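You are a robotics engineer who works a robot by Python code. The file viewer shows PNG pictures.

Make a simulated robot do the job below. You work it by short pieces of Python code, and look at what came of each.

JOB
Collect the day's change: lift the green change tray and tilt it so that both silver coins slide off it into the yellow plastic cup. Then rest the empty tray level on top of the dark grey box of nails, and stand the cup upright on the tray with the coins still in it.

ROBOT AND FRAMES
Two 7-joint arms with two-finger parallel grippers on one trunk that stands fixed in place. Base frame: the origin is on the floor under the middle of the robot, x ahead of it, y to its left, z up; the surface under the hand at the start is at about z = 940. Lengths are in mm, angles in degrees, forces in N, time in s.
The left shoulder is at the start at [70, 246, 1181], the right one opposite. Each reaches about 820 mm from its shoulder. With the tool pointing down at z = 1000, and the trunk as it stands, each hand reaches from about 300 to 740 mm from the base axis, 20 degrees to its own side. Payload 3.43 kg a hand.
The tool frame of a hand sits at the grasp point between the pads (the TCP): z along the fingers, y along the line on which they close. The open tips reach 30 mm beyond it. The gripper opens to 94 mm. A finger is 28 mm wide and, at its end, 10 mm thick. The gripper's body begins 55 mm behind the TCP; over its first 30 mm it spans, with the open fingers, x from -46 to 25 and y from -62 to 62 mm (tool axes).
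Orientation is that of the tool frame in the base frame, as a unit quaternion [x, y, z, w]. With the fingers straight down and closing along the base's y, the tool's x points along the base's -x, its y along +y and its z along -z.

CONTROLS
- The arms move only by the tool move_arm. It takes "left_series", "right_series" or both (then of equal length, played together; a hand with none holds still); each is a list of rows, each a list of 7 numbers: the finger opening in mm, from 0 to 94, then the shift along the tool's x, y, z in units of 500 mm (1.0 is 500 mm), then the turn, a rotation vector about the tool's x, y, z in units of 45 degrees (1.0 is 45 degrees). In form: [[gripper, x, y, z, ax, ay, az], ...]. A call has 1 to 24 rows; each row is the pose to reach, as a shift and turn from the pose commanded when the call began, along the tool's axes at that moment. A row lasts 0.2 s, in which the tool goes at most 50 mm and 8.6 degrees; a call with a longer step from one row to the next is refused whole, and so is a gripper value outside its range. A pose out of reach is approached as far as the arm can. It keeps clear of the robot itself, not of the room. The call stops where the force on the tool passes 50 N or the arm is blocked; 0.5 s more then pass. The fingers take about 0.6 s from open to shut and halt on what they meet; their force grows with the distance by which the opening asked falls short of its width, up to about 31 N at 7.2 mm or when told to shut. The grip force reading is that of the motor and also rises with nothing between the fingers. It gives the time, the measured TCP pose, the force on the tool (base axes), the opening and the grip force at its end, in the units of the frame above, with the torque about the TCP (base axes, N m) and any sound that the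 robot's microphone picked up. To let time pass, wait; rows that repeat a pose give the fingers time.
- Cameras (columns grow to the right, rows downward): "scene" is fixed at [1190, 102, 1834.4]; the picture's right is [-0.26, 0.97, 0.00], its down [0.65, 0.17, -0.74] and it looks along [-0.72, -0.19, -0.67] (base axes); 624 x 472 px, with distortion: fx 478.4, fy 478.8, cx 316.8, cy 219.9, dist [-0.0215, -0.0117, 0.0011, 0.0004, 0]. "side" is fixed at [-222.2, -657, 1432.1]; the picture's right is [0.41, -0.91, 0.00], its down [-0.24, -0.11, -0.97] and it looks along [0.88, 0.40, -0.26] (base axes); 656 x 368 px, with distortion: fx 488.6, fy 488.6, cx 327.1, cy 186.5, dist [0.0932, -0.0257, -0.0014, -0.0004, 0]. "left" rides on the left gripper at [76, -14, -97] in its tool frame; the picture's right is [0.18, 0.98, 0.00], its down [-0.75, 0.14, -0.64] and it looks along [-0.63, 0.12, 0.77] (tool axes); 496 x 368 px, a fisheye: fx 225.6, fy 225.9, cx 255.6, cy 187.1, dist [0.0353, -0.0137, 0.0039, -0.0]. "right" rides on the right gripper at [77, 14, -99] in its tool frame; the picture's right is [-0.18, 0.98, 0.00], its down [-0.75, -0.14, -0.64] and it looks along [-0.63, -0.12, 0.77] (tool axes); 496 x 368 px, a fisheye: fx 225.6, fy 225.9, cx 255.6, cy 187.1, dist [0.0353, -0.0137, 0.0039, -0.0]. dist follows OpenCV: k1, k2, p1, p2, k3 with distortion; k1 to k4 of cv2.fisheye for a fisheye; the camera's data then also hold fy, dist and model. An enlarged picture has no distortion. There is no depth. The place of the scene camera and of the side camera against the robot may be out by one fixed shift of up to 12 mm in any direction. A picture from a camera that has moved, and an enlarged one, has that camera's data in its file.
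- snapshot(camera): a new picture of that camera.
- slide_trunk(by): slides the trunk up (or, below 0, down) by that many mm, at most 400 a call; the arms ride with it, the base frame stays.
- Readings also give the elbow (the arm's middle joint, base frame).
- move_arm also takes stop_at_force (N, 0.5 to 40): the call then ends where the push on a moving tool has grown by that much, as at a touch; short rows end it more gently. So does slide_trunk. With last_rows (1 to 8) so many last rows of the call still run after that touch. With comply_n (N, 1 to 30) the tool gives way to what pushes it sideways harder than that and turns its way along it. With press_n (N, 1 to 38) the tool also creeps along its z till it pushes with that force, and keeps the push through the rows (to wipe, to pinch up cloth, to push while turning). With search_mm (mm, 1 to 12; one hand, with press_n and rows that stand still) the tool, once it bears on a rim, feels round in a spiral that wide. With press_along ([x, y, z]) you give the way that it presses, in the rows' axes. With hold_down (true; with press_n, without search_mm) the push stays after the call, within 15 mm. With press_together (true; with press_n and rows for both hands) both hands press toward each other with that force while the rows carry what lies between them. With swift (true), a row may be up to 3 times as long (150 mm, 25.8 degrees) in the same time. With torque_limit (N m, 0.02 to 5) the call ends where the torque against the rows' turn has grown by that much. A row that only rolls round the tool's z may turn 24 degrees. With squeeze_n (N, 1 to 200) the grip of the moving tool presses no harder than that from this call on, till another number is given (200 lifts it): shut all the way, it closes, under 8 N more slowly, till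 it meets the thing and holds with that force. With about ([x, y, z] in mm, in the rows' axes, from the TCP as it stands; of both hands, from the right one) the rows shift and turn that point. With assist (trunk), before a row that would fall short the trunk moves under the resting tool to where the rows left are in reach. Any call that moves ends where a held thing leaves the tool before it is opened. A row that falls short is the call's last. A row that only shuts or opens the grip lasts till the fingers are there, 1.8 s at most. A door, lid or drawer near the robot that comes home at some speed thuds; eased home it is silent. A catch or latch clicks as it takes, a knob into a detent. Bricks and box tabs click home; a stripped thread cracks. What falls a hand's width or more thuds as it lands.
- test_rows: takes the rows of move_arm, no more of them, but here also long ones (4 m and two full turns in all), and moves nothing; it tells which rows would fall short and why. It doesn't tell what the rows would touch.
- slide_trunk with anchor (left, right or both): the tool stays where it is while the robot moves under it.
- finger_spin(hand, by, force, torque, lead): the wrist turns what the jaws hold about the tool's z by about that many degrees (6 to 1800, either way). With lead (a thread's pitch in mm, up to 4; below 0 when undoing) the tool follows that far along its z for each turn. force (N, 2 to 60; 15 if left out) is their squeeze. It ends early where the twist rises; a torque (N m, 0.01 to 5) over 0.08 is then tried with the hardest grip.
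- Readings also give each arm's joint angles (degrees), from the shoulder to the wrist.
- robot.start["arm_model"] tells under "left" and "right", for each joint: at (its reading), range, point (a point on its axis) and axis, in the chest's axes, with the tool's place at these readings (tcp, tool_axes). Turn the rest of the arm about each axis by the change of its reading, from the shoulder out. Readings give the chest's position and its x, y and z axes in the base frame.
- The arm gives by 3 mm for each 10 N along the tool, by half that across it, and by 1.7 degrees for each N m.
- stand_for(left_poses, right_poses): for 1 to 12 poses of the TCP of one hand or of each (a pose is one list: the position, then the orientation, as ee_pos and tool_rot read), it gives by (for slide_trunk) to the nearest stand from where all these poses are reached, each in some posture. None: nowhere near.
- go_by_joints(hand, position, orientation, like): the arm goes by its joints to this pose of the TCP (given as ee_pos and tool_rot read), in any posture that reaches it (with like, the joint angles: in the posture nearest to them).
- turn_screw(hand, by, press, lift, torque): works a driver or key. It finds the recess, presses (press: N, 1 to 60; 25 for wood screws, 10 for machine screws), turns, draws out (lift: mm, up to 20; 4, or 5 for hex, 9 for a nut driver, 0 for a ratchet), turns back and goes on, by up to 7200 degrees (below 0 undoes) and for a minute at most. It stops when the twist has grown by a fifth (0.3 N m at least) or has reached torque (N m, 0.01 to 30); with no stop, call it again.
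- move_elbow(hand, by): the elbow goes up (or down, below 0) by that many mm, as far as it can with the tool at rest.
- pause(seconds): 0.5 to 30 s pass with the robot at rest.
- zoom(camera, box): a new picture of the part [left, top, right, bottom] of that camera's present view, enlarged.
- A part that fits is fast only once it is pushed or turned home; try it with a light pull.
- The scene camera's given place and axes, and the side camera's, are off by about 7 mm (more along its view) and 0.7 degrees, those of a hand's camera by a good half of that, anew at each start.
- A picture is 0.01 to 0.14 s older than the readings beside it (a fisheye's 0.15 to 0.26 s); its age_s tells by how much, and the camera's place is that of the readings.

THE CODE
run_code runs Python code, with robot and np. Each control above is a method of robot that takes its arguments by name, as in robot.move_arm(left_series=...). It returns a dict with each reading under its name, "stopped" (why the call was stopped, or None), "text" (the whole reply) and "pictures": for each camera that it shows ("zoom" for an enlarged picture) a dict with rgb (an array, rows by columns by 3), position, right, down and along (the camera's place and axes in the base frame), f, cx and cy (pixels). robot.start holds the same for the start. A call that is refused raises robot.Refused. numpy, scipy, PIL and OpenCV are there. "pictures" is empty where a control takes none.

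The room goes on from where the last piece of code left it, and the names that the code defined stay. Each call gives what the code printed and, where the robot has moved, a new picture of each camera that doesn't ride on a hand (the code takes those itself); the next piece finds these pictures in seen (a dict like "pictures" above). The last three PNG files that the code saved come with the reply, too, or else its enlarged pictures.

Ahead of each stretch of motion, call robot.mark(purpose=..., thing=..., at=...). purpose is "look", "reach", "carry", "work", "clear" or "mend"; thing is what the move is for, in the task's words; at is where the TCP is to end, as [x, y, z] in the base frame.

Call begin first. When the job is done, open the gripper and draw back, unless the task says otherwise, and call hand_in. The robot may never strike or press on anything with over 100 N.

Request:
begin()

```text
The code runs in /workdir/runs/start0.
t: 0.0
left_ee_pos: [527.7, 364.1, 1300.5]
left_tool_rot: [0.0, 1.0, 0.0, -0.001]
left_wrist_force: [0.0, -0.1, 0.1]
left_ft_torque: [0.0, -0.04, 0.0]
left_width: 94.1
left_finger_force: 0.0
left_joint angles: [153.5, -4.3, -29.5, 62.3, 56.0, -117.9, 16.0]
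left_elbow: [222.7, 236.5, 1428.3]
right_ee_pos: [358.6, -465.7, 1336.1]
right_tool_rot: [0.0, 1.0, 0.0, 0.0]
right_wrist_force: [-0.3, 0.3, 0.5]
right_ft_torque: [0.0, -0.01, 0.0]
right_width: 94.3
right_finger_force: 0.1
right_joint angles: [161.4, -15.4, -63.2, 85.7, 161.6, 122.2, 79.9]
right_elbow: [172.7, -196.2, 1446.6]
trunk travel left (down, up): [-761.0, 79.0]
chest position: [0.4, -0.4, 1181.1]
chest axes: [[1.0, 0.0002, -0.0001], [-0.0002, 1.0, 0.0], [0.0001, 0.0, 1.0]]
at 0 s; pictures: scene, side
```

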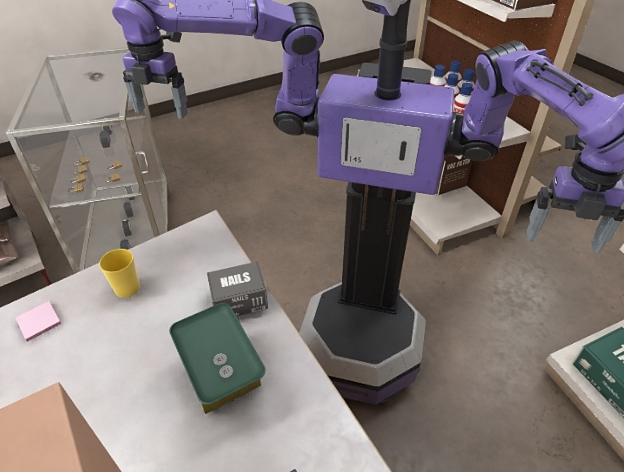

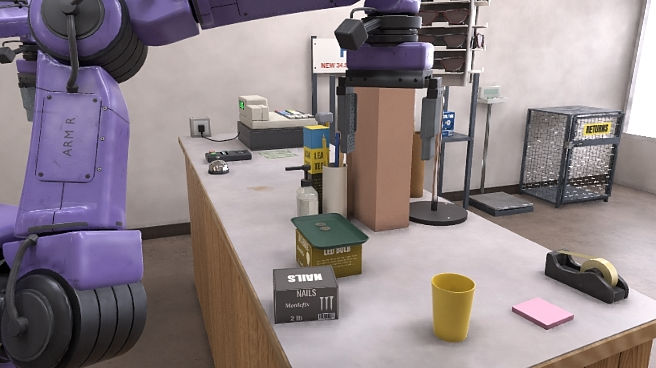

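```python
from PIL import Image
import cv2
print(robot.start.keys())
print({k:v for k,v in robot.start.items() if k not in('pictures','text')})
P0=robot.start['pictures']
for k,p in P0.items():
    print(k,{a:b for a,b in p.items() if a!='rgb'})
z1=robot.zoom(camera='scene',box=[150,240,290,430])
z2=robot.zoom(camera='side',box=[255,200,385,335])
z3=robot.zoom(camera='scene',box=[80,235,160,310])
for i,z in enumerate((z1,z2,z3)):
    p=z['pictures']['zoom']; print(p['rgb'].shape,{a:b for a,b in p.items() if a!='rgb'})
```

```text
dict_keys(['stopped', 'text', 't', 'left_ee_pos', 'left_tool_rot', 'left_wrist_force', 'left_ft_torque', 'left_width', 'left_finger_force', 'left_joint angles', 'left_elbow', 'right_ee_pos', 'right_tool_rot', 'right_wrist_force', 'right_ft_torque', 'right_width', 'right_finger_force', 'right_joint angles', 'right_elbow', 'trunk travel left (down, up)', 'chest position', 'chest axes', 'pictures', 'arm_model'])
{'stopped': None, 't': 0.0, 'left_ee_pos': [527.7, 364.1, 1300.5], 'left_tool_rot': [0.0, 1.0, 0.0, -0.001], 'left_wrist_force': [0.0, -0.1, 0.1], 'left_ft_torque': [0.0, -0.04, 0.0], 'left_width': 94.1, 'left_finger_force': 0.0, 'left_joint angles': [153.5, -4.3, -29.5, 62.3, 56.0, -117.9, 16.0], 'left_elbow': [222.7, 236.5, 1428.3], 'right_ee_pos': [358.6, -465.7, 1336.1], 'right_tool_rot': [0.0, 1.0, 0.0, 0.0], 'right_wrist_force': [-0.3, 0.3, 0.5], 'right_ft_torque': [0.0, -0.01, 0.0], 'right_width': 94.3, 'right_finger_force': 0.1, 'right_joint angles': [161.4, -15.4, -63.2, 85.7, 161.6, 122.2, 79.9], 'right_elbow': [172.7, -196.2, 1446.6], 'trunk travel left (down, up)': [-761.0, 79.0], 'chest position': [0.4, -0.4, 1181.1], 'chest axes': [[1.0, 0.0002, -0.0001], [-0.0002, 1.0, 0.0], [0.0001, 0.0, 1.0]], 'arm_model': {'left': {'at':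 [153.53, -4.34, -29.5, 62.29, 55.96, -117.88, 16.02], 'range': [[-66.0, 170.0], [-23.0, 147.0], [-147.0, 147.0], [2.0, 144.0], [-164.0, 164.0], [-164.0, 164.0], [-172.0, 172.0]], 'point': [[69.9, 177.1, 0.1], [69.9, 246.3, 0.1], [108.4, 239.7, 77.6], [222.1, 238.9, 248.0], [320.3, 272.9, 287.2], [527.5, 363.8, 310.2], [527.6, 363.8, 255.2]], 'axis': [[0.0, -1.0, 0.0], [-0.8953, 0.0, 0.4455], [-0.4443, 0.0757, -0.8927], [-0.4114, 0.8679, 0.2784], [-0.9111, -0.3994, -0.1013], [-0.2396, -0.8324, 0.4997], [-0.0008, -0.0004, 1.0]], 'slides': [False, False, False, False, False, False, False], 'tcp': [527.7, 363.8, 120.2], 'tool_axes': [[-1.0, 0.0002, -0.0008], [0.0003, 1.0, 0.0004], [0.0008, 0.0004, -1.0]]}, 'right': {'at': [161.42, -15.41, -63.19, 85.65, 161.56, 122.21, 79.86], 'range': [[-66.0, 170.0], [-23.0, 147.0], [-147.0, 147.0], [2.0, 144.0], [-164.0, 164.0], [-164.0, 164.0], [-172.0, 172.0]], 'point': [[69.9, -177.1, 0.1], [69.9, -246.3, 0.1], [96.5, -223.2, 79.5], [173.7, -194.9, 267.1], [237.8, -274.7, 310.0], [357.2, -465.3, 344.2], [357.2, -465.3, 289.2]], 'axis': [[0.0, -1.0, 0.0], [0.9479, 0.0, -0.3185], [0.307, 0.2657, 0.9139], [0.8079, 0.4348, -0.3978], [0.5248, -0.8378, 0.1503], [0.8528, -0.1524, -0.4995], [0.0006, -0.0005, -1.0]], 'slides': [False, False, False, False, False, False, False], 'tcp': [357.3, -465.4, 154.2], 'tool_axes': [[-1.0, -0.0004, -0.0006], [-0.0004, 1.0, -0.0005], [0.0006, -0.0005, -1.0]]}}}
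scene {'position': array([1190. ,  102. , 1834.4]), 'right': array([-0.255 ,  0.9669,  0.    ]), 'down': array([ 0.6502,  0.1715, -0.7402]), 'along': array([-0.7157, -0.1887, -0.6724]), 'f': 478.4, 'cx': 316.8, 'cy': 219.9, 'fy': 478.8, 'dist': array([-0.0215, -0.0117,  0.0011,  0.0004,  0.    ]), 'model': 'radial', 'age_s': 0.105}
right {'position': array([ 279.5, -451. , 1434.1]), 'right': array([1.825e-01, 9.832e-01, 9.000e-04]), 'down': array([ 0.7536, -0.1404,  0.6422]), 'along': array([ 0.6315, -0.1166, -0.7666]), 'f': 225.6, 'cx': 255.6, 'cy': 187.1, 'fy': 225.9, 'dist': array([ 0.0353, -0.0137,  0.0039, -0.    ]), 'model': 'fisheye', 'age_s': 0.167}
left {'position': array([ 450.8,  350. , 1396.7]), 'right': array([-1.834e-01,  9.830e-01,  6.000e-04]), 'down': array([0.7533, 0.1402, 0.6427]), 'along': array([ 0.6316,  0.1183, -0.7661]), 'f': 225.6, 'cx': 255.6, 'cy': 187.1, 'fy': 225.9, 'dist': array([ 0.0353, -0.0137,  0.0039, -0.    ]), 'model': 'fisheye', 'age_s': 0.184}
side {'position': array([-222.2, -657. , 1432.1]), 'right': array([ 0.4133, -0.9106,  0.    ]), 'down': array([-0.2386, -0.1083, -0.9651]), 'along': array([ 0.8788,  0.3989, -0.262 ]), 'f': 488.6, 'cx': 327.1, 'cy': 186.5, 'fy': 488.6, 'dist': array([ 0.0932, -0.0257, -0.0014, -0.0004,  0.    ]), 'model': 'radial', 'age_s': 0.132}
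(471, 624, 3) {'position': array([1190. ,  102. , 1834.4]), 'right': array([-0.255 ,  0.9669,  0.    ]), 'down': array([ 0.6502,  0.1715, -0.7402]), 'along': array([-0.7157, -0.1887, -0.6724]), 'f': 1178.4, 'cx': 551.9, 'cy': -49.5, 'age_s': 0.105}
(373, 656, 3) {'position': array([-222.2, -657. , 1432.1]), 'right': array([ 0.4133, -0.9106,  0.    ]), 'down': array([-0.2386, -0.1083, -0.9651]), 'along': array([ 0.8788,  0.3989, -0.262 ]), 'f': 1360.1, 'cx': 347.5, 'cy': -37.6, 'age_s': 0.132}
(471, 624, 3) {'position': array([1190. ,  102. , 1834.4]), 'right': array([-0.255 ,  0.9669,  0.    ]), 'down': array([ 0.6502,  0.1715, -0.7402]), 'along': array([-0.7157, -0.1887, -0.6724]), 'f': 2989.0, 'cx': 1548.1, 'cy': -94.3, 'age_s': 0.105}
at 0 s; pictures: 002_zoom.png, 003_zoom.png, 004_zoom.png
```

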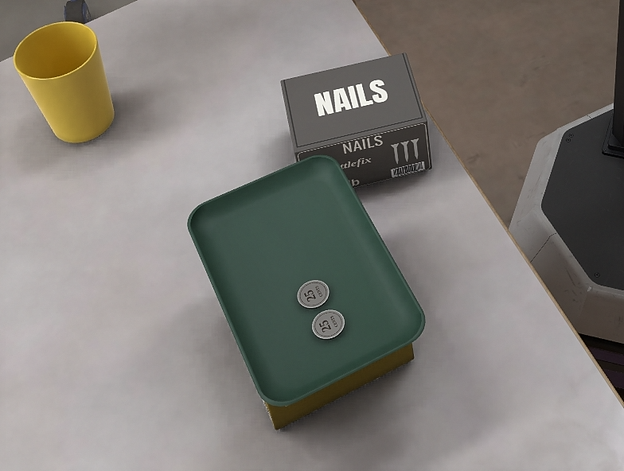

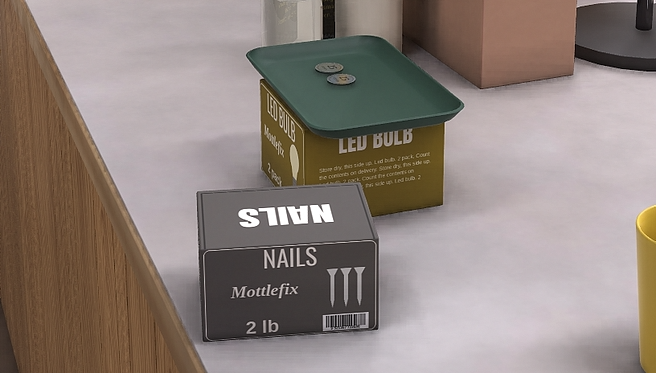

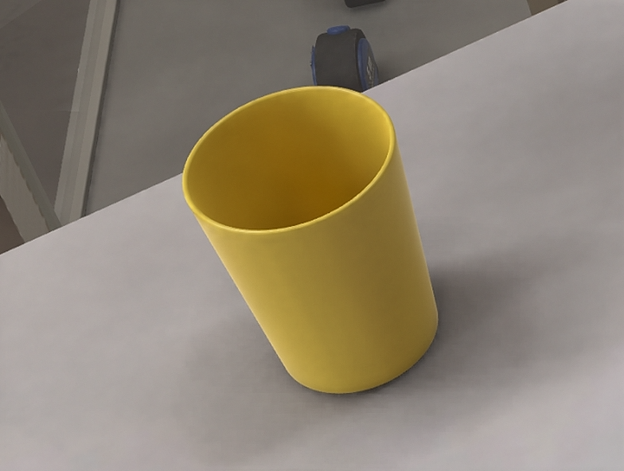

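```python
def save(p,name,scale=1):
    im=Image.fromarray(np.asarray(p['rgb']).astype('uint8'))
    if scale!=1: im=im.resize((int(im.width*scale),int(im.height*scale)),Image.LANCZOS)
    im.save(name)
Z={}
Z['sc_all']=z1['pictures']['zoom'];Z['sd_all']=z2['pictures']['zoom'];Z['sc_cup']=z3['pictures']['zoom']
Z['sd_cup']=robot.zoom(camera='side',box=[400,262,510,350])['pictures']['zoom']
save(Z['sd_cup'],'a.png',1.5)
save(P0['right'],'b.png',2)
save(P0['left'],'c.png',2)
```

```text
at 0 s; pictures: a.png, b.png, c.png
```

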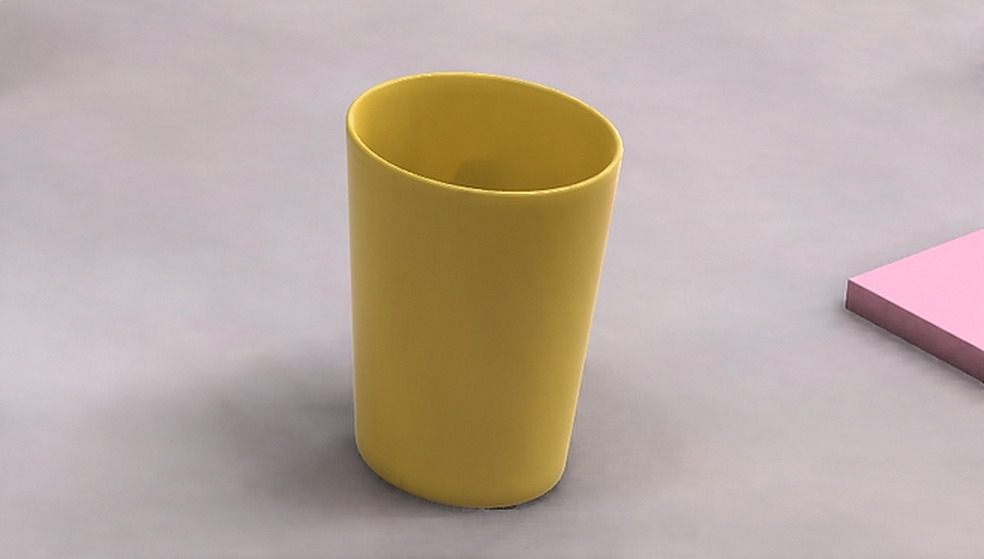

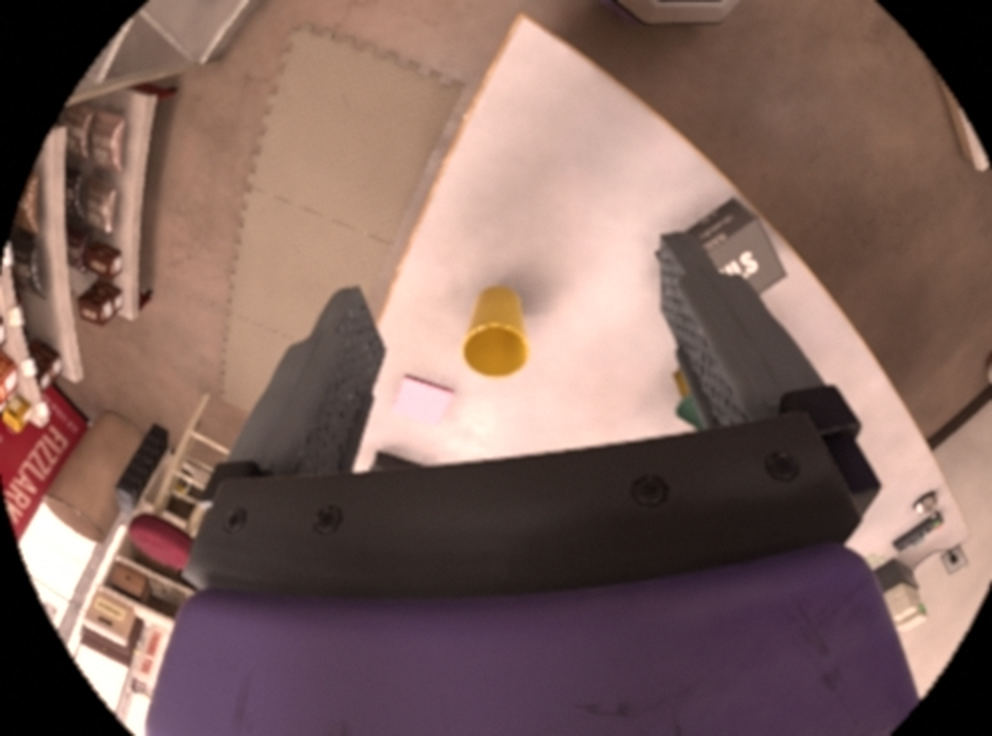

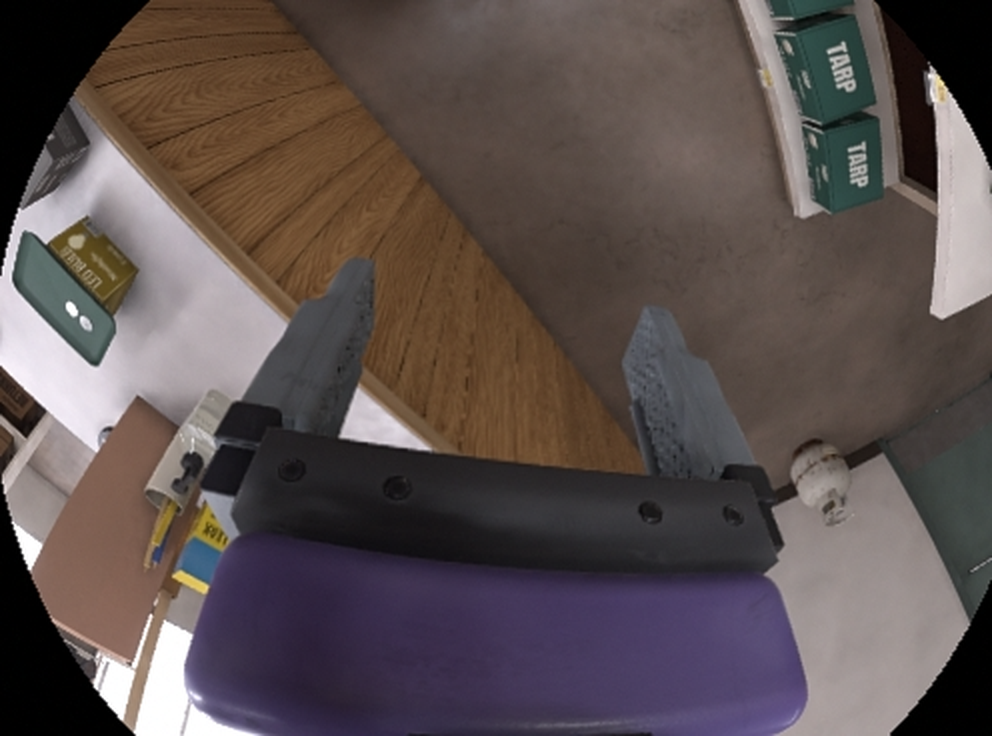

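```python
def ray(p,u,v):
    fx=p['f'];fy=p.get('fy',fx)
    K=np.array([[fx,0,p['cx']],[0,fy,p['cy']],[0,0,1.]])
    pt=np.array([[[u,v]]],float)
    m=p.get('model')
    if m=='fisheye': x,y=cv2.fisheye.undistortPoints(pt,K,np.array(p['dist'],float).reshape(4,1))[0,0]
    elif m=='radial': x,y=cv2.undistortPoints(pt,K,np.array(p['dist'],float))[0,0]
    else: x,y=(u-p['cx'])/fx,(v-p['cy'])/fy
    d=x*np.array(p['right'])+y*np.array(p['down'])+np.array(p['along'])
    return np.array(p['position'],float),d/np.linalg.norm(d)
def onz(p,u,v,z):
    o,d=ray(p,u,v);return o+d*(z-o[2])/d[2]
def tri(*obs):
    A=np.zeros((3,3));b=np.zeros(3);R=[]
    for p,u,v in obs:
        o,d=ray(p,u,v);M=np.eye(3)-np.outer(d,d);A+=M;b+=M@o;R.append((o,M))
    X=np.linalg.solve(A,b)
    return X,[round(float(np.linalg.norm(M@(X-o))),1) for o,M in R]
def proj(p,X):
    X=np.atleast_2d(X)-np.array(p['position'])
    C=np.stack([X@np.array(p['right']),X@np.array(p['down']),X@np.array(p['along'])],1)
    fx=p['f'];fy=p.get('fy',fx)
    K=np.array([[fx,0,p['cx']],[0,fy,p['cy']],[0,0,1.]])
    m=p.get('model')
    if m=='fisheye': return cv2.fisheye.projectPoints(C[None].astype(float),np.zeros(3),np.zeros(3),K,np.array(p['dist'],float).reshape(4,1))[0][0]
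    if m=='radial': return cv2.projectPoints(C.astype(float),np.zeros(3),np.zeros(3),K,np.array(p['dist'],float))[0][:,0]
    return np.stack([C[:,0]/C[:,2]*fx+p['cx'],C[:,1]/C[:,2]*fy+p['cy']],1)
Z['sc_tray']=robot.zoom(camera='scene',box=[160,298,275,418])['pictures']['zoom']
Z['sd_tray']=robot.zoom(camera='side',box=[280,205,380,282])['pictures']['zoom']
Z['l_tray']=robot.zoom(camera='left',box=[0,95,85,195])['pictures']['zoom']
save(Z['sc_tray'],'a.png',2);save(Z['sd_tray'],'b.png',2);save(Z['l_tray'],'c.png',2)
for k in ('sc_tray','sd_tray','l_tray'): print(Z[k]['rgb'].shape,{a:b for a,b in Z[k].items() if a!='rgb'})
```

```text
(471, 624, 3) {'position': array([1190. ,  102. , 1834.4]), 'right': array([-0.255 ,  0.9669,  0.    ]), 'down': array([ 0.6502,  0.1715, -0.7402]), 'along': array([-0.7157, -0.1887, -0.6724]), 'f': 1862.8, 'cx': 700.8, 'cy': -303.9, 'age_s': 0.105}
(373, 656, 3) {'position': array([-222.2, -657. , 1432.1]), 'right': array([ 0.4133, -0.9106,  0.    ]), 'down': array([-0.2386, -0.1083, -0.9651]), 'along': array([ 0.8788,  0.3989, -0.262 ]), 'f': 2374.1, 'cx': 313.8, 'cy': -90.0, 'age_s': 0.132}
(496, 496, 3) {'position': array([ 450.8,  350. , 1396.7]), 'right': array([-1.834e-01,  9.830e-01,  6.000e-04]), 'down': array([0.7533, 0.1402, 0.6427]), 'along': array([ 0.6316,  0.1183, -0.7661]), 'f': 224.9, 'cx': 482.1, 'cy': 482.1, 'age_s': 0.184}
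at 0 s; pictures: a.png, b.png, c.png
```

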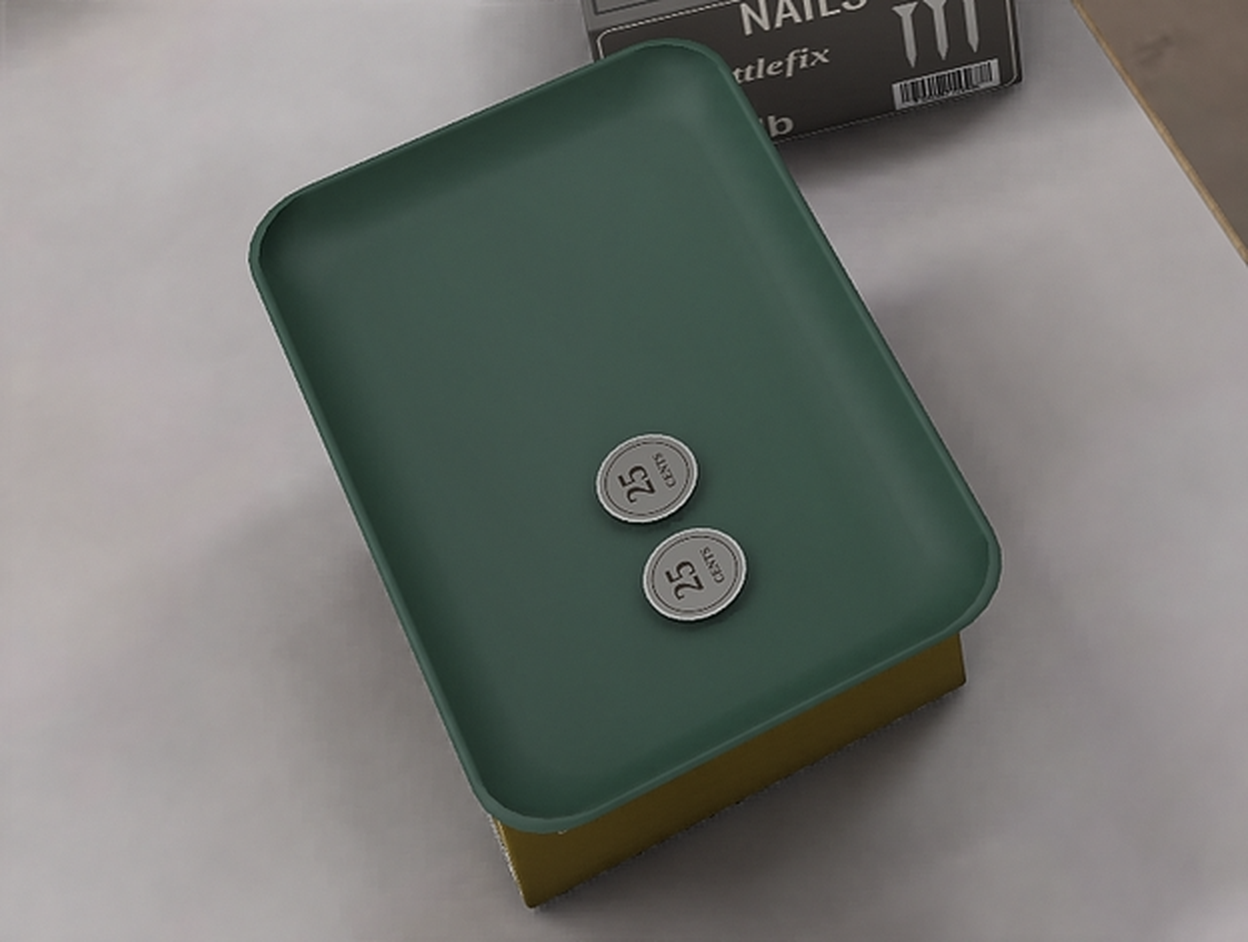

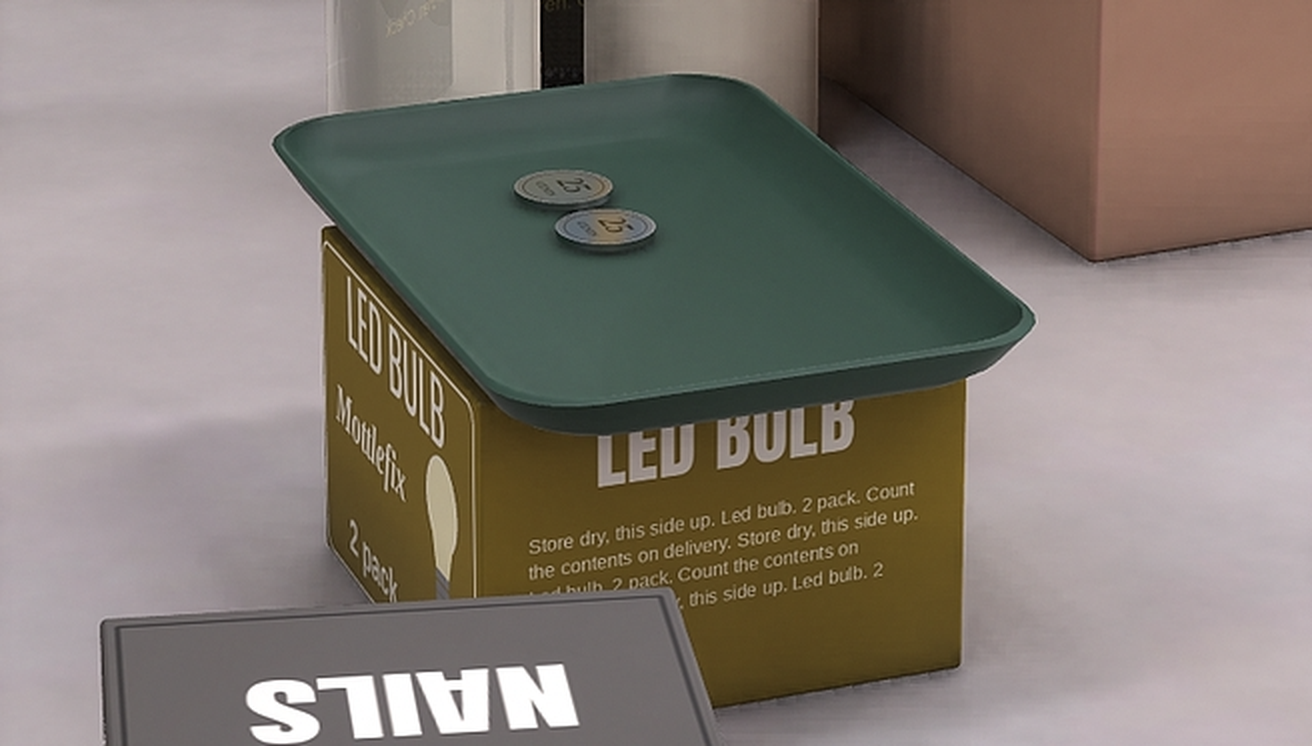

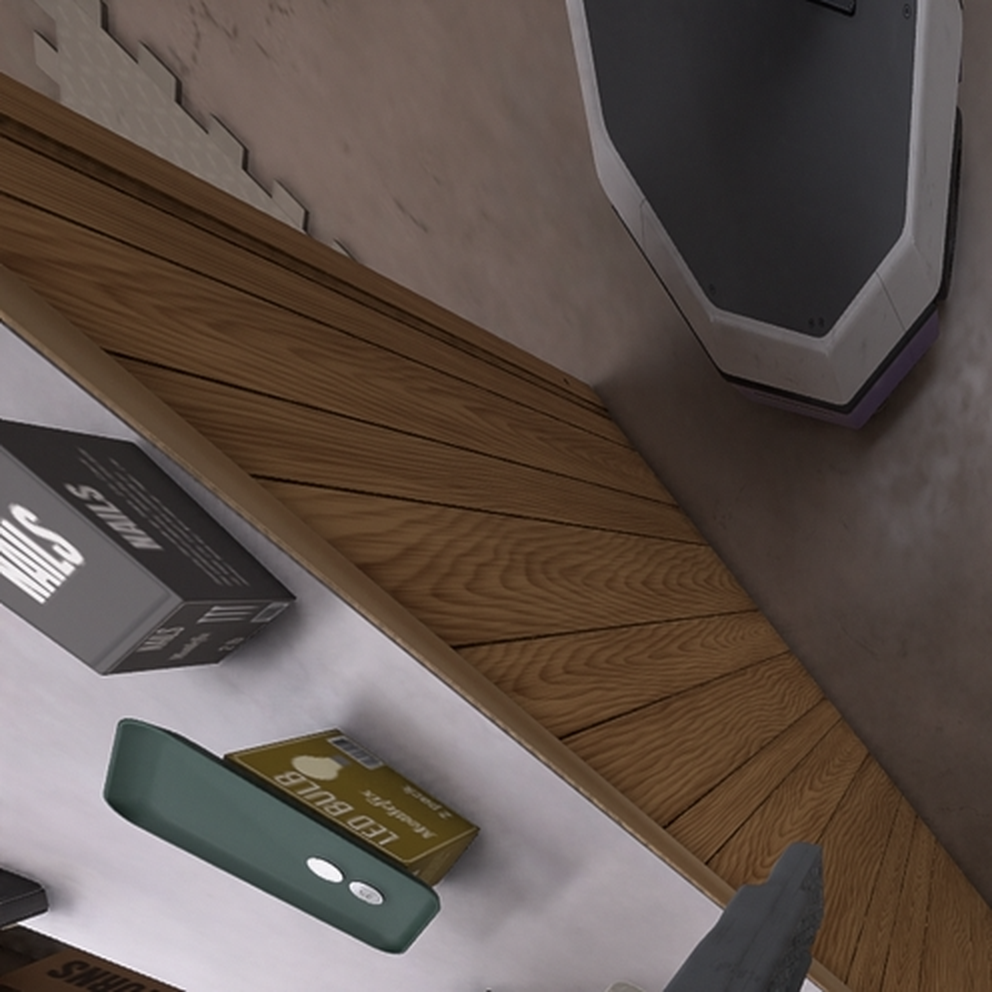

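```python
np.set_printoptions(precision=1,suppress=True)
def S(k,u,v,s=2): return (Z[k],(u+.5)/s-.5,(v+.5)/s-.5)
print('coin1',tri(S('sc_tray',647,477),S('sd_tray',606,226),S('l_tray',324,869)), tri(S('sc_tray',647,477),S('sd_tray',606,226)))
print('coin2',tri(S('sc_tray',695,574),S('sd_tray',563,186),S('l_tray',366,891)),tri(S('sc_tray',695,574),S('sd_tray',563,186)))
Z['sc_n']=robot.zoom(camera='scene',box=[195,252,285,322])['pictures']['zoom']
Z['sd_n']=robot.zoom(camera='side',box=[255,258,365,330])['pictures']['zoom']
Z['r_n']=robot.zoom(camera='right',box=[210,50,410,220])['pictures']['zoom']
save(Z['sc_n'],'a.png',2);save(Z['sd_n'],'b.png',2);save(Z['r_n'],'c.png',2)
```

```text
coin1 (array([ 759.9, -200.8, 1028. ]), [1.4, 9.0, 9.7]) (array([ 763.4, -201.4, 1035.2]), [2.2, 2.2])
coin2 (array([ 780.7, -179.3, 1027.6]), [1.4, 9.7, 10.4]) (array([ 784.7, -179.9, 1035.4]), [2.1, 2.1])
at 0 s; pictures: a.png, b.png, c.png
```

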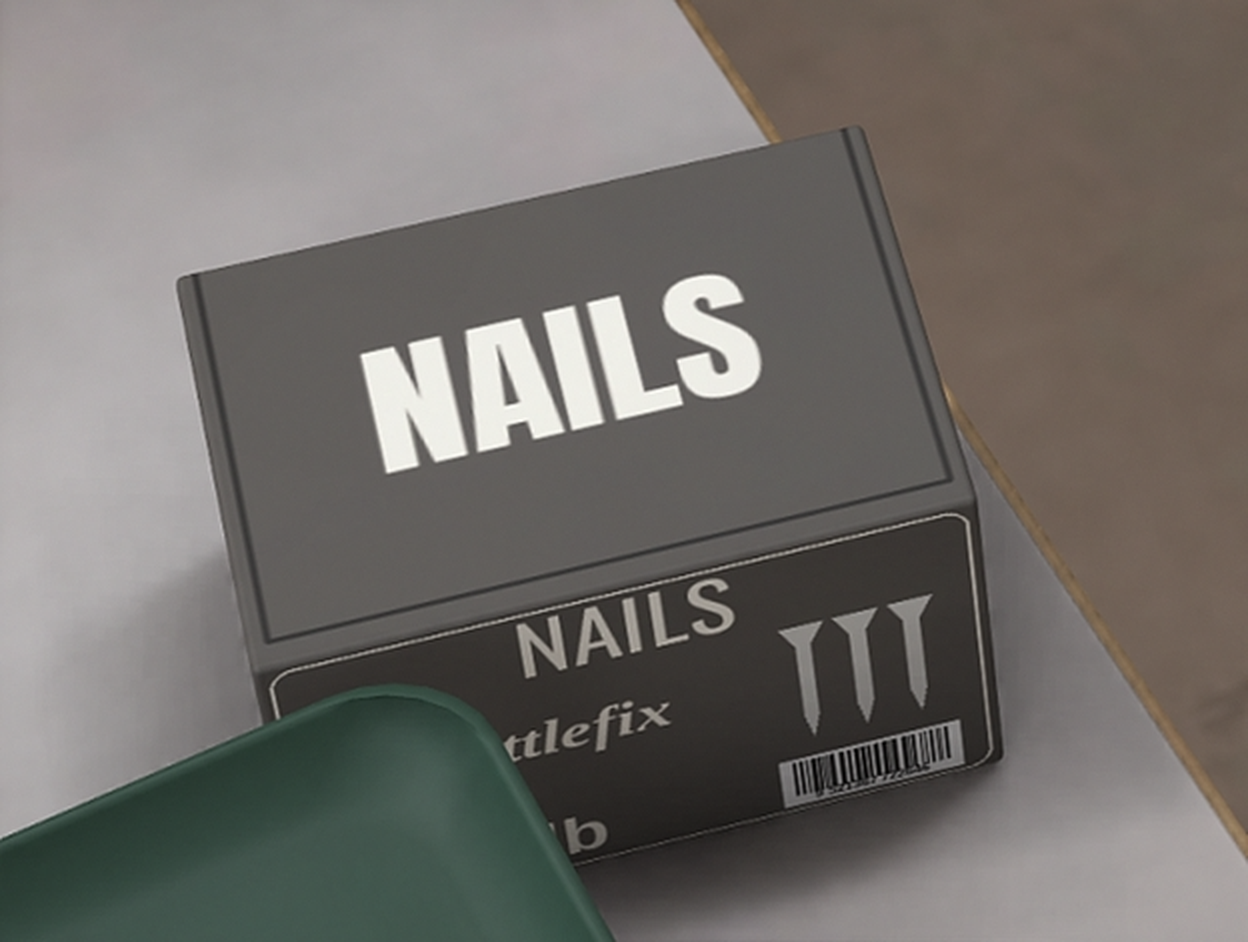

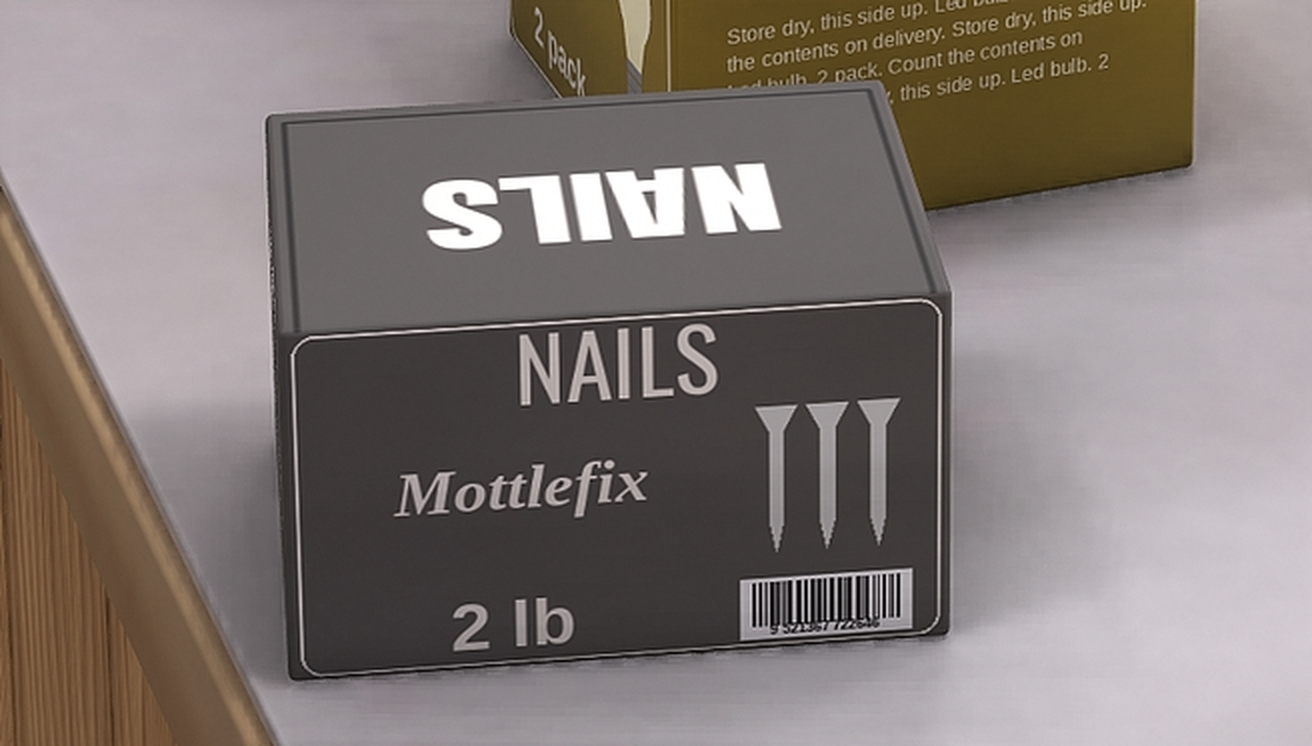

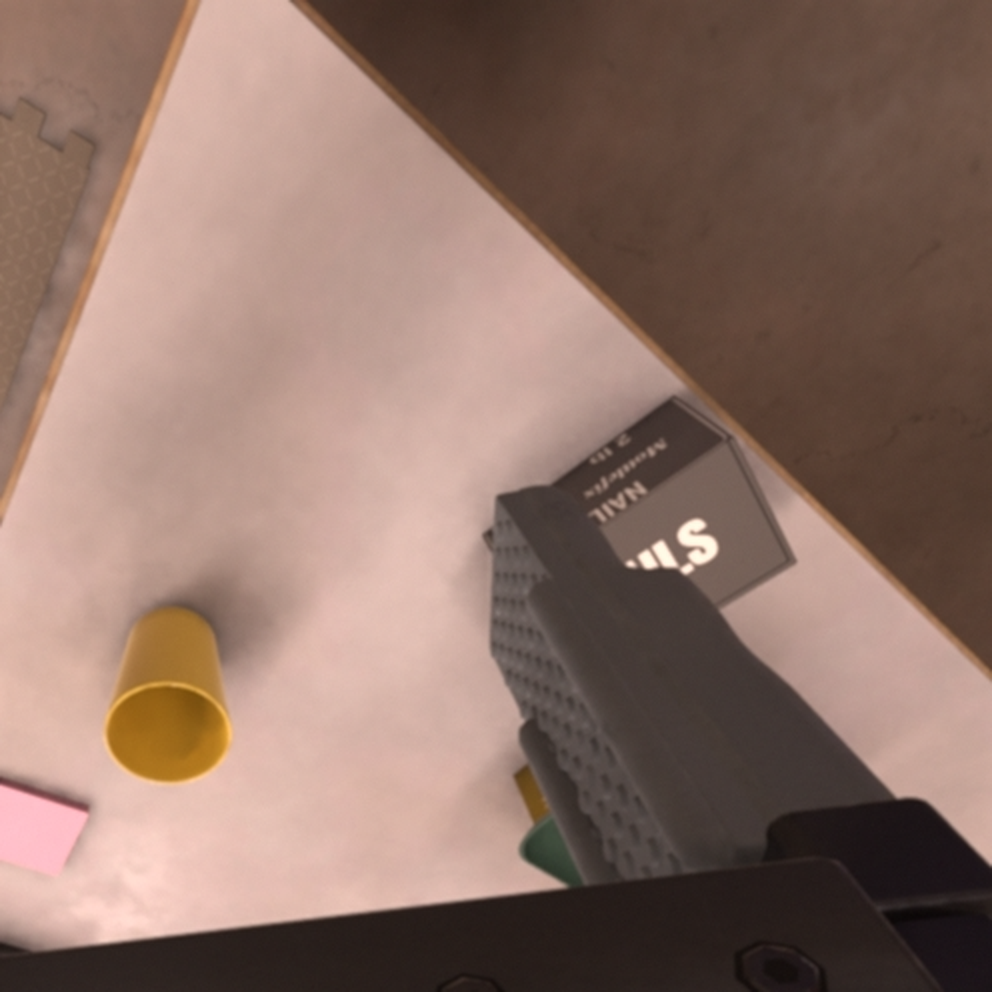

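```python
Z['sc_rf']=robot.zoom(camera='scene',box=[105,50,205,125])['pictures']['zoom']
Z['sd_rf']=robot.zoom(camera='side',box=[315,65,465,170])['pictures']['zoom']
Z['sc_lf']=robot.zoom(camera='scene',box=[515,175,624,260])['pictures']['zoom']
from scipy.spatial.transform import Rotation as Rot
from PIL import ImageDraw
def pose(r,h): return np.array(r[h+'_ee_pos'],float),Rot.from_quat(r[h+'_tool_rot']).as_matrix()
def overlay(p,name,pts=(),lines=(),s=2):
    im=Image.fromarray(np.asarray(p['rgb']).astype('uint8'));im=im.resize((int(im.width*s),int(im.height*s)),Image.LANCZOS)
    d=ImageDraw.Draw(im)
    if len(pts):
        for u,v in (proj(p,np.array(pts))+.5)*s-.5: d.ellipse([u-2,v-2,u+2,v+2],fill='red')
    for L in lines:
        q=(proj(p,np.array(L))+.5)*s-.5; d.line([tuple(a) for a in q],fill='red',width=1)
    im.save(name)
def tips(r,h):
    t,R=pose(r,h);w=r[h+'_width']/2
    return [t+R@np.array([x,sy*(w+dy),30]) for sy in(-1,1) for x in(-7,7) for dy in (0,10)]
overlay(Z['sc_rf'],'a.png',tips(robot.start,'right'))
overlay(Z['sd_rf'],'b.png',tips(robot.start,'right'))
overlay(Z['sc_lf'],'c.png',tips(robot.start,'left'))
```

```text
at 0 s; pictures: a.png, b.png, c.png
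```

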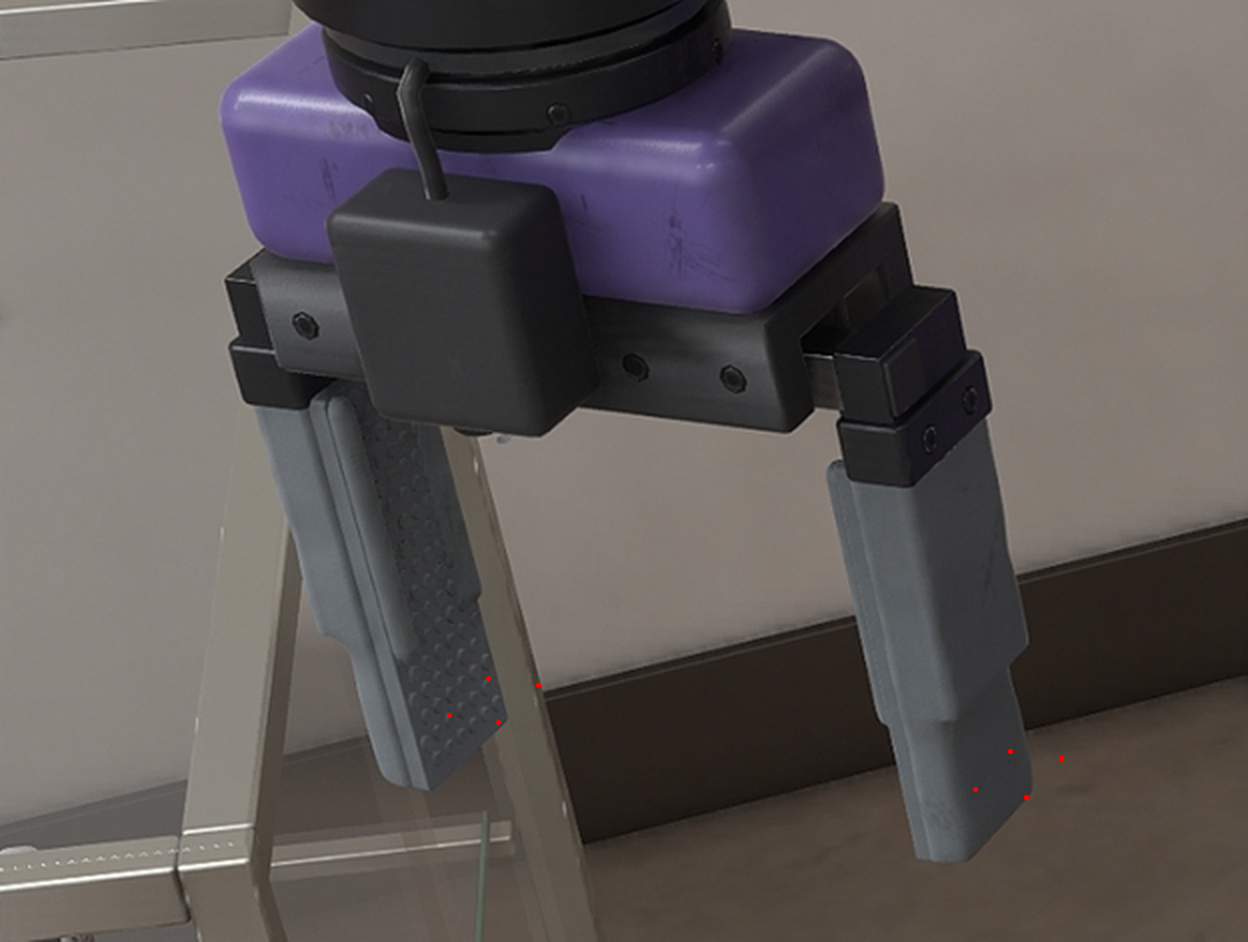

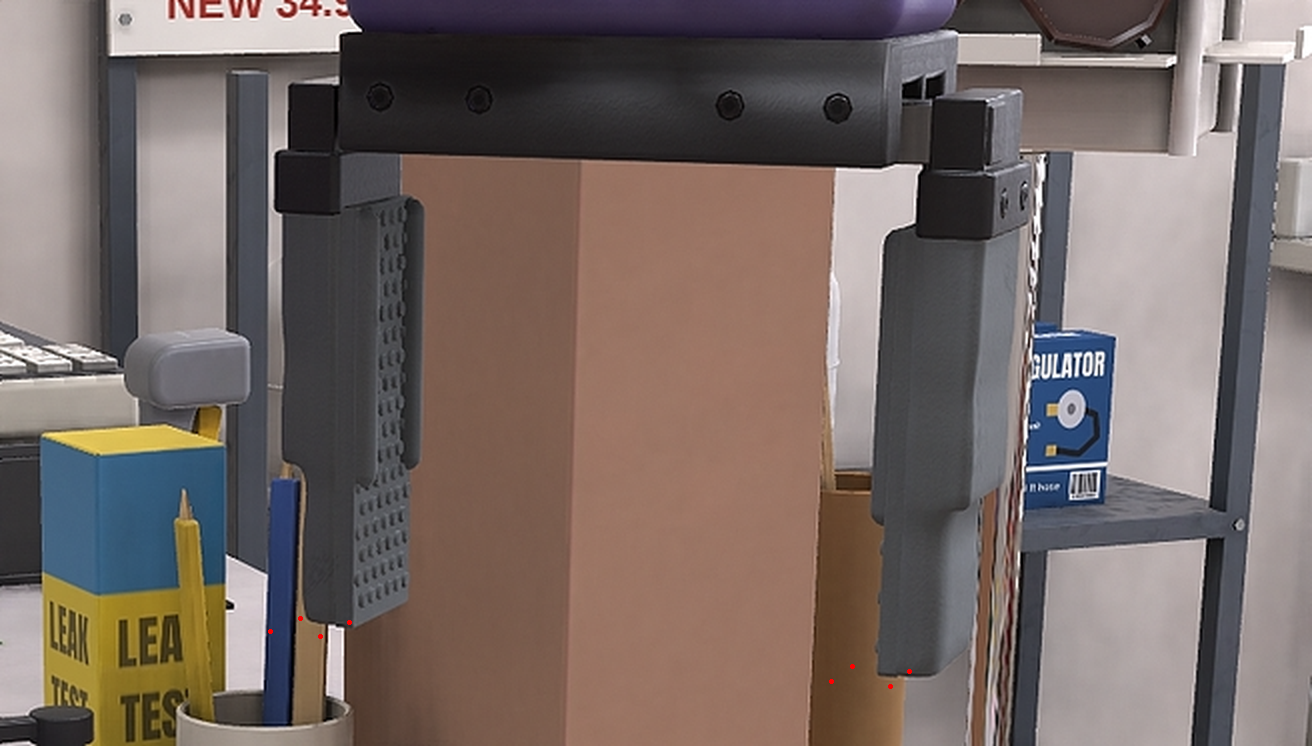

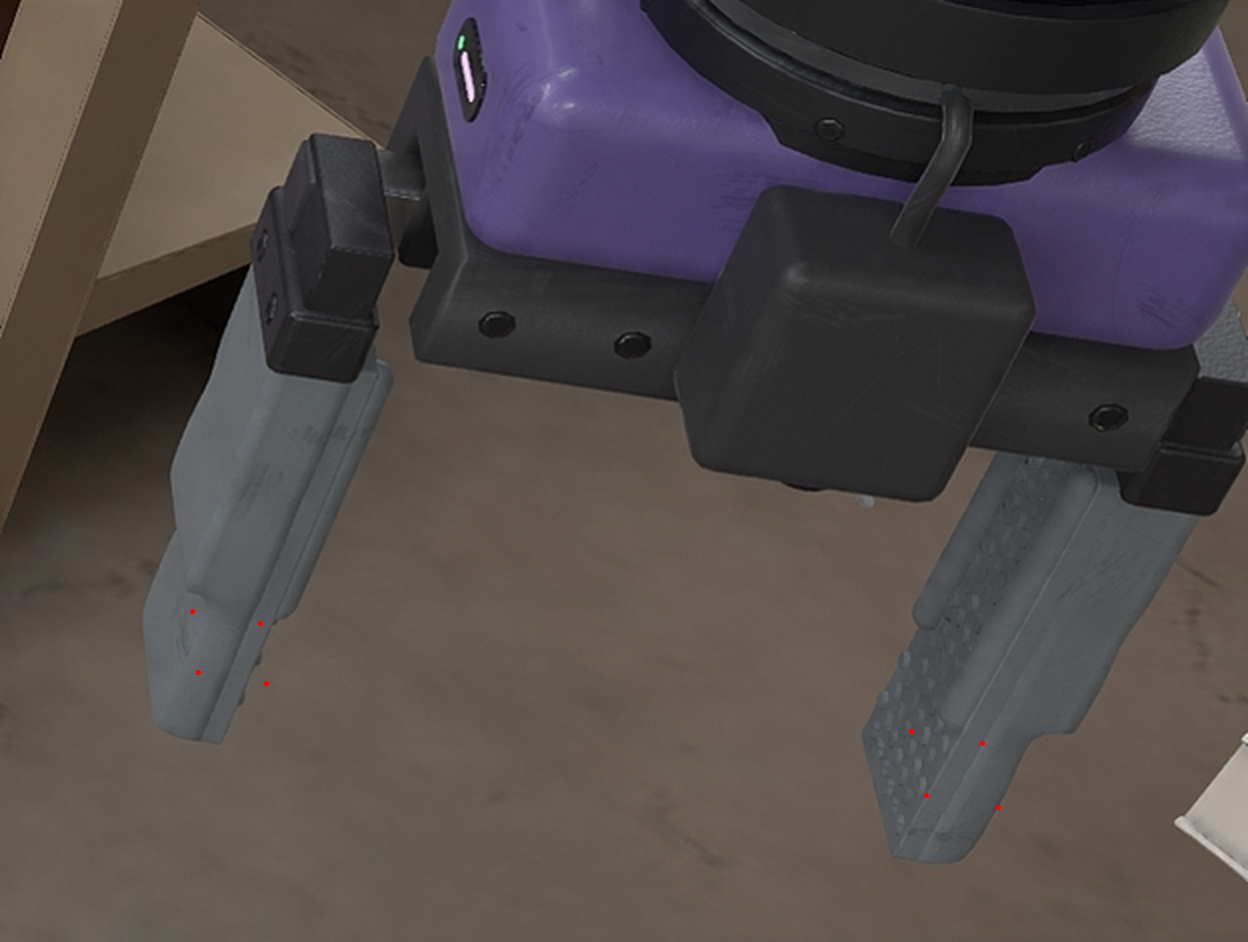

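```python
from scipy.optimize import least_squares
Z['r0']=P0['right'];Z['l0']=P0['left']
camof=lambda k:{'sc':'scene','sd':'side'}.get(k[:2],'left' if k[0]=='l' else 'right')
OBS={
'c1':[('sc_tray',647,477),('sd_tray',606,226),('l_tray',324,869)],
'c2':[('sc_tray',695,574),('sd_tray',563,186),('l_tray',366,891)],
'A':[('sc_n',861,124),('sd_n',280,333),('r_n',731,438)],
'B':[('sc_n',975,499),('sd_n',266,114),('r_n',796,561),('l_tray',184,601)],
'C':[('sc_n',254,672),('sd_n',883,81),('l_tray',104,674)],
'D':[('sc_n',177,279),('sd_n',950,292)],
'Ab':[('sd_n',291,681),('r_n',675,396),('l_tray',137,441)],
'Bb':[('sc_n',1003,759),('l_tray',296,599)],
'Db':[('sd_n',949,636),('r_n',483,535)],
'Fb':[('sc_tray',966,684),('sd_tray',328,547),('l_tray',481,830)],
'N1':[('sc_n',360,354),('sd_n',781,229)],
'N2':[('sc_n',386,474),('sd_n',764,163)],
}
# hand points: (hand,kind,sx,sy): obs
HP=[('right','t',-1,-1,'sc_rf',430,790),('right','t',1,-1,'sc_rf',508,720),('right','t',-1,1,'sc_rf',915,858),
('right','t',1,1,'sd_rf',355,627),('right','t',-1,1,'sd_rf',409,599),('right','t',1,-1,'sd_rf',879,676),
('left','t',-1,-1,'sc_lf',220,744),('left','t',-1,1,'sc_lf',894,857),('left','t',1,1,'sc_lf',862,738),
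('right','t',1,1,'r_n',497,496),('right','t',-1,1,'r_n',491,655),('right','t',1,-1,'r0',359,288),('right','t',-1,-1,'r0',385,350),
('left','t',1,-1,'l0',375,260),('left','t',-1,-1,'l0',374,325),('left','t',1,1,'l0',645,306),('left','t',-1,1,'l0',622,366),
('right','a',1,1,'sd_rf',380,97),('right','b',1,1,'sd_rf',479,100),('right','b',1,-1,'sd_rf',730,105),('right','a',1,-1,'sd_rf',837,108),
('right','a',1,1,'r0',783,465),('right','b',1,1,'r0',650,490),('right','b',1,-1,'r0',327,518),('right','a',1,-1,'r0',236,518),
('left','a',1,1,'l0',733,515),('left','b',1,1,'l0',651,512),('left','b',1,-1,'l0',398,487),('left','a',1,-1,'l0',291,468),
('right','a',-1,-1,'sc_rf',305,325),('right','b',-1,1,'sc_rf',634,367),('right','a',-1,1,'sc_rf',733,379),
('left','a',-1,-1,'sc_lf',496,324),('left','b',-1,-1,'sc_lf',632,345),('left','a',-1,1,'sc_lf',1107,417)]
cams=['scene','side','left','right']
def corr(p,c):
    q=dict(p);M=np.stack([p['right'],p['down'],p['along']],1)
    q['position']=np.array(p['position'])+M@c[:3]
    M2=M@Rot.from_rotvec(np.radians(c[3:])).as_matrix()
    q['right'],q['down'],q['along']=M2.T
    return q
names=list(OBS)
X0=np.array([tri(*[S(*o) for o in OBS[n]])[0] for n in names])
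def rres(k,u,v,X,C):
    p,uu,vv=S(k,u,v);p=corr(p,C[camof(k)]);o,d=ray(p,uu,vv);e=(X-o)/np.linalg.norm(X-o)-d
    sig={'scene':.0005,'side':.0006}.get(camof(k),.004 if k in('r0','l0') else .002)
    return e/sig
def unpack(x):
    C={c:x[6*i:6*i+6] for i,c in enumerate(cams)};g=x[24:31];X=dict(zip(names,x[31:].reshape(-1,3)));return C,g,X
def res(x):
    C,g,X=unpack(x);r=[]
    for n in names:
        for o in OBS[n]: r+=list(rres(*o,X[n],C))
    for h,kind,sx,sy,k,u,v in HP:
        t,R=pose(robot.start,h)
        l={'t':[sx*g[0],sy*g[1],g[2]],'a':[sx*g[3],sy*g[4],g[6]],'b':[sx*g[3],sy*g[5],g[6]]}[kind]
        r+=list(rres(k,u,v,t+R@np.array(l),C)*(.5 if k[0]=='s' else 1))
    for c in cams:
        s=(8,.6) if c[0]=='s' else (2.5,.35)
        r+=list(C[c][:3]/s[0])+list(C[c][3:]/s[1])
    r.append((g[2]-30)/.5)
    for grp in (['A','B','C','D','N1','N2'],['Ab','Bb','Db','Fb'],['c1','c2']):
        z=np.array([X[n][2] for n in grp]);r+=list((z-z.mean())/.5)
    for a in 'ABD': r+=list((X[a][:2]-X[a+'b'][:2])/.7)
    return np.array(r)
x0=np.r_[np.zeros(24),[13,48,30,22,42,23,-66],X0.ravel()]
sol=least_squares(res,x0,loss='soft_l1')
CC,g,X=unpack(sol.x)
np.set_printoptions(precision=2)
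print(sol.cost,np.abs(sol.fun).max());print(CC);print(g)
for n in names: print(n,X[n])
cov=np.linalg.inv(sol.jac.T@sol.jac);print(np.sqrt(np.diag(cov))[31:43])
```

```text
21.791704157668146 4.898950103273203
{'scene': array([2.32, 3.59, 0.47, 0.64, 0.29, 0.09]), 'side': array([-6.61, -2.41, -1.82, -0.5 , -0.23, -0.01]), 'left': array([  1.25,  -0.14, -12.25,   0.02,  -0.04,  -0.19]), 'right': array([-0.12,  3.95,  7.1 , -0.16, -0.16, -0.08])}
[ 13.85  48.07  30.05  24.85  39.4   21.58 -63.97]
c1 [ 749.92 -197.5  1030.86]
c2 [ 771.27 -176.02 1030.74]
A [ 472.7  -223.55 1009.83]
B [ 548.21 -176.2  1009.91]
C [ 611.7  -277.07 1009.73]
D [ 536.27 -324.27 1009.75]
Ab [ 472.83 -223.29  940.75]
Bb [ 548.26 -176.29  940.85]
Db [ 536.29 -324.22  940.64]
Fb [ 735.84 -127.54  940.48]
N1 [ 544.71 -286.98 1010.13]
N2 [ 568.13 -272.4  1010.12]
[1.1  1.3  1.51 1.11 1.33 1.55 1.13 0.75 1.13 1.15 0.8  1.16]
at 0 s; pictures: none, as the robot has not moved
```

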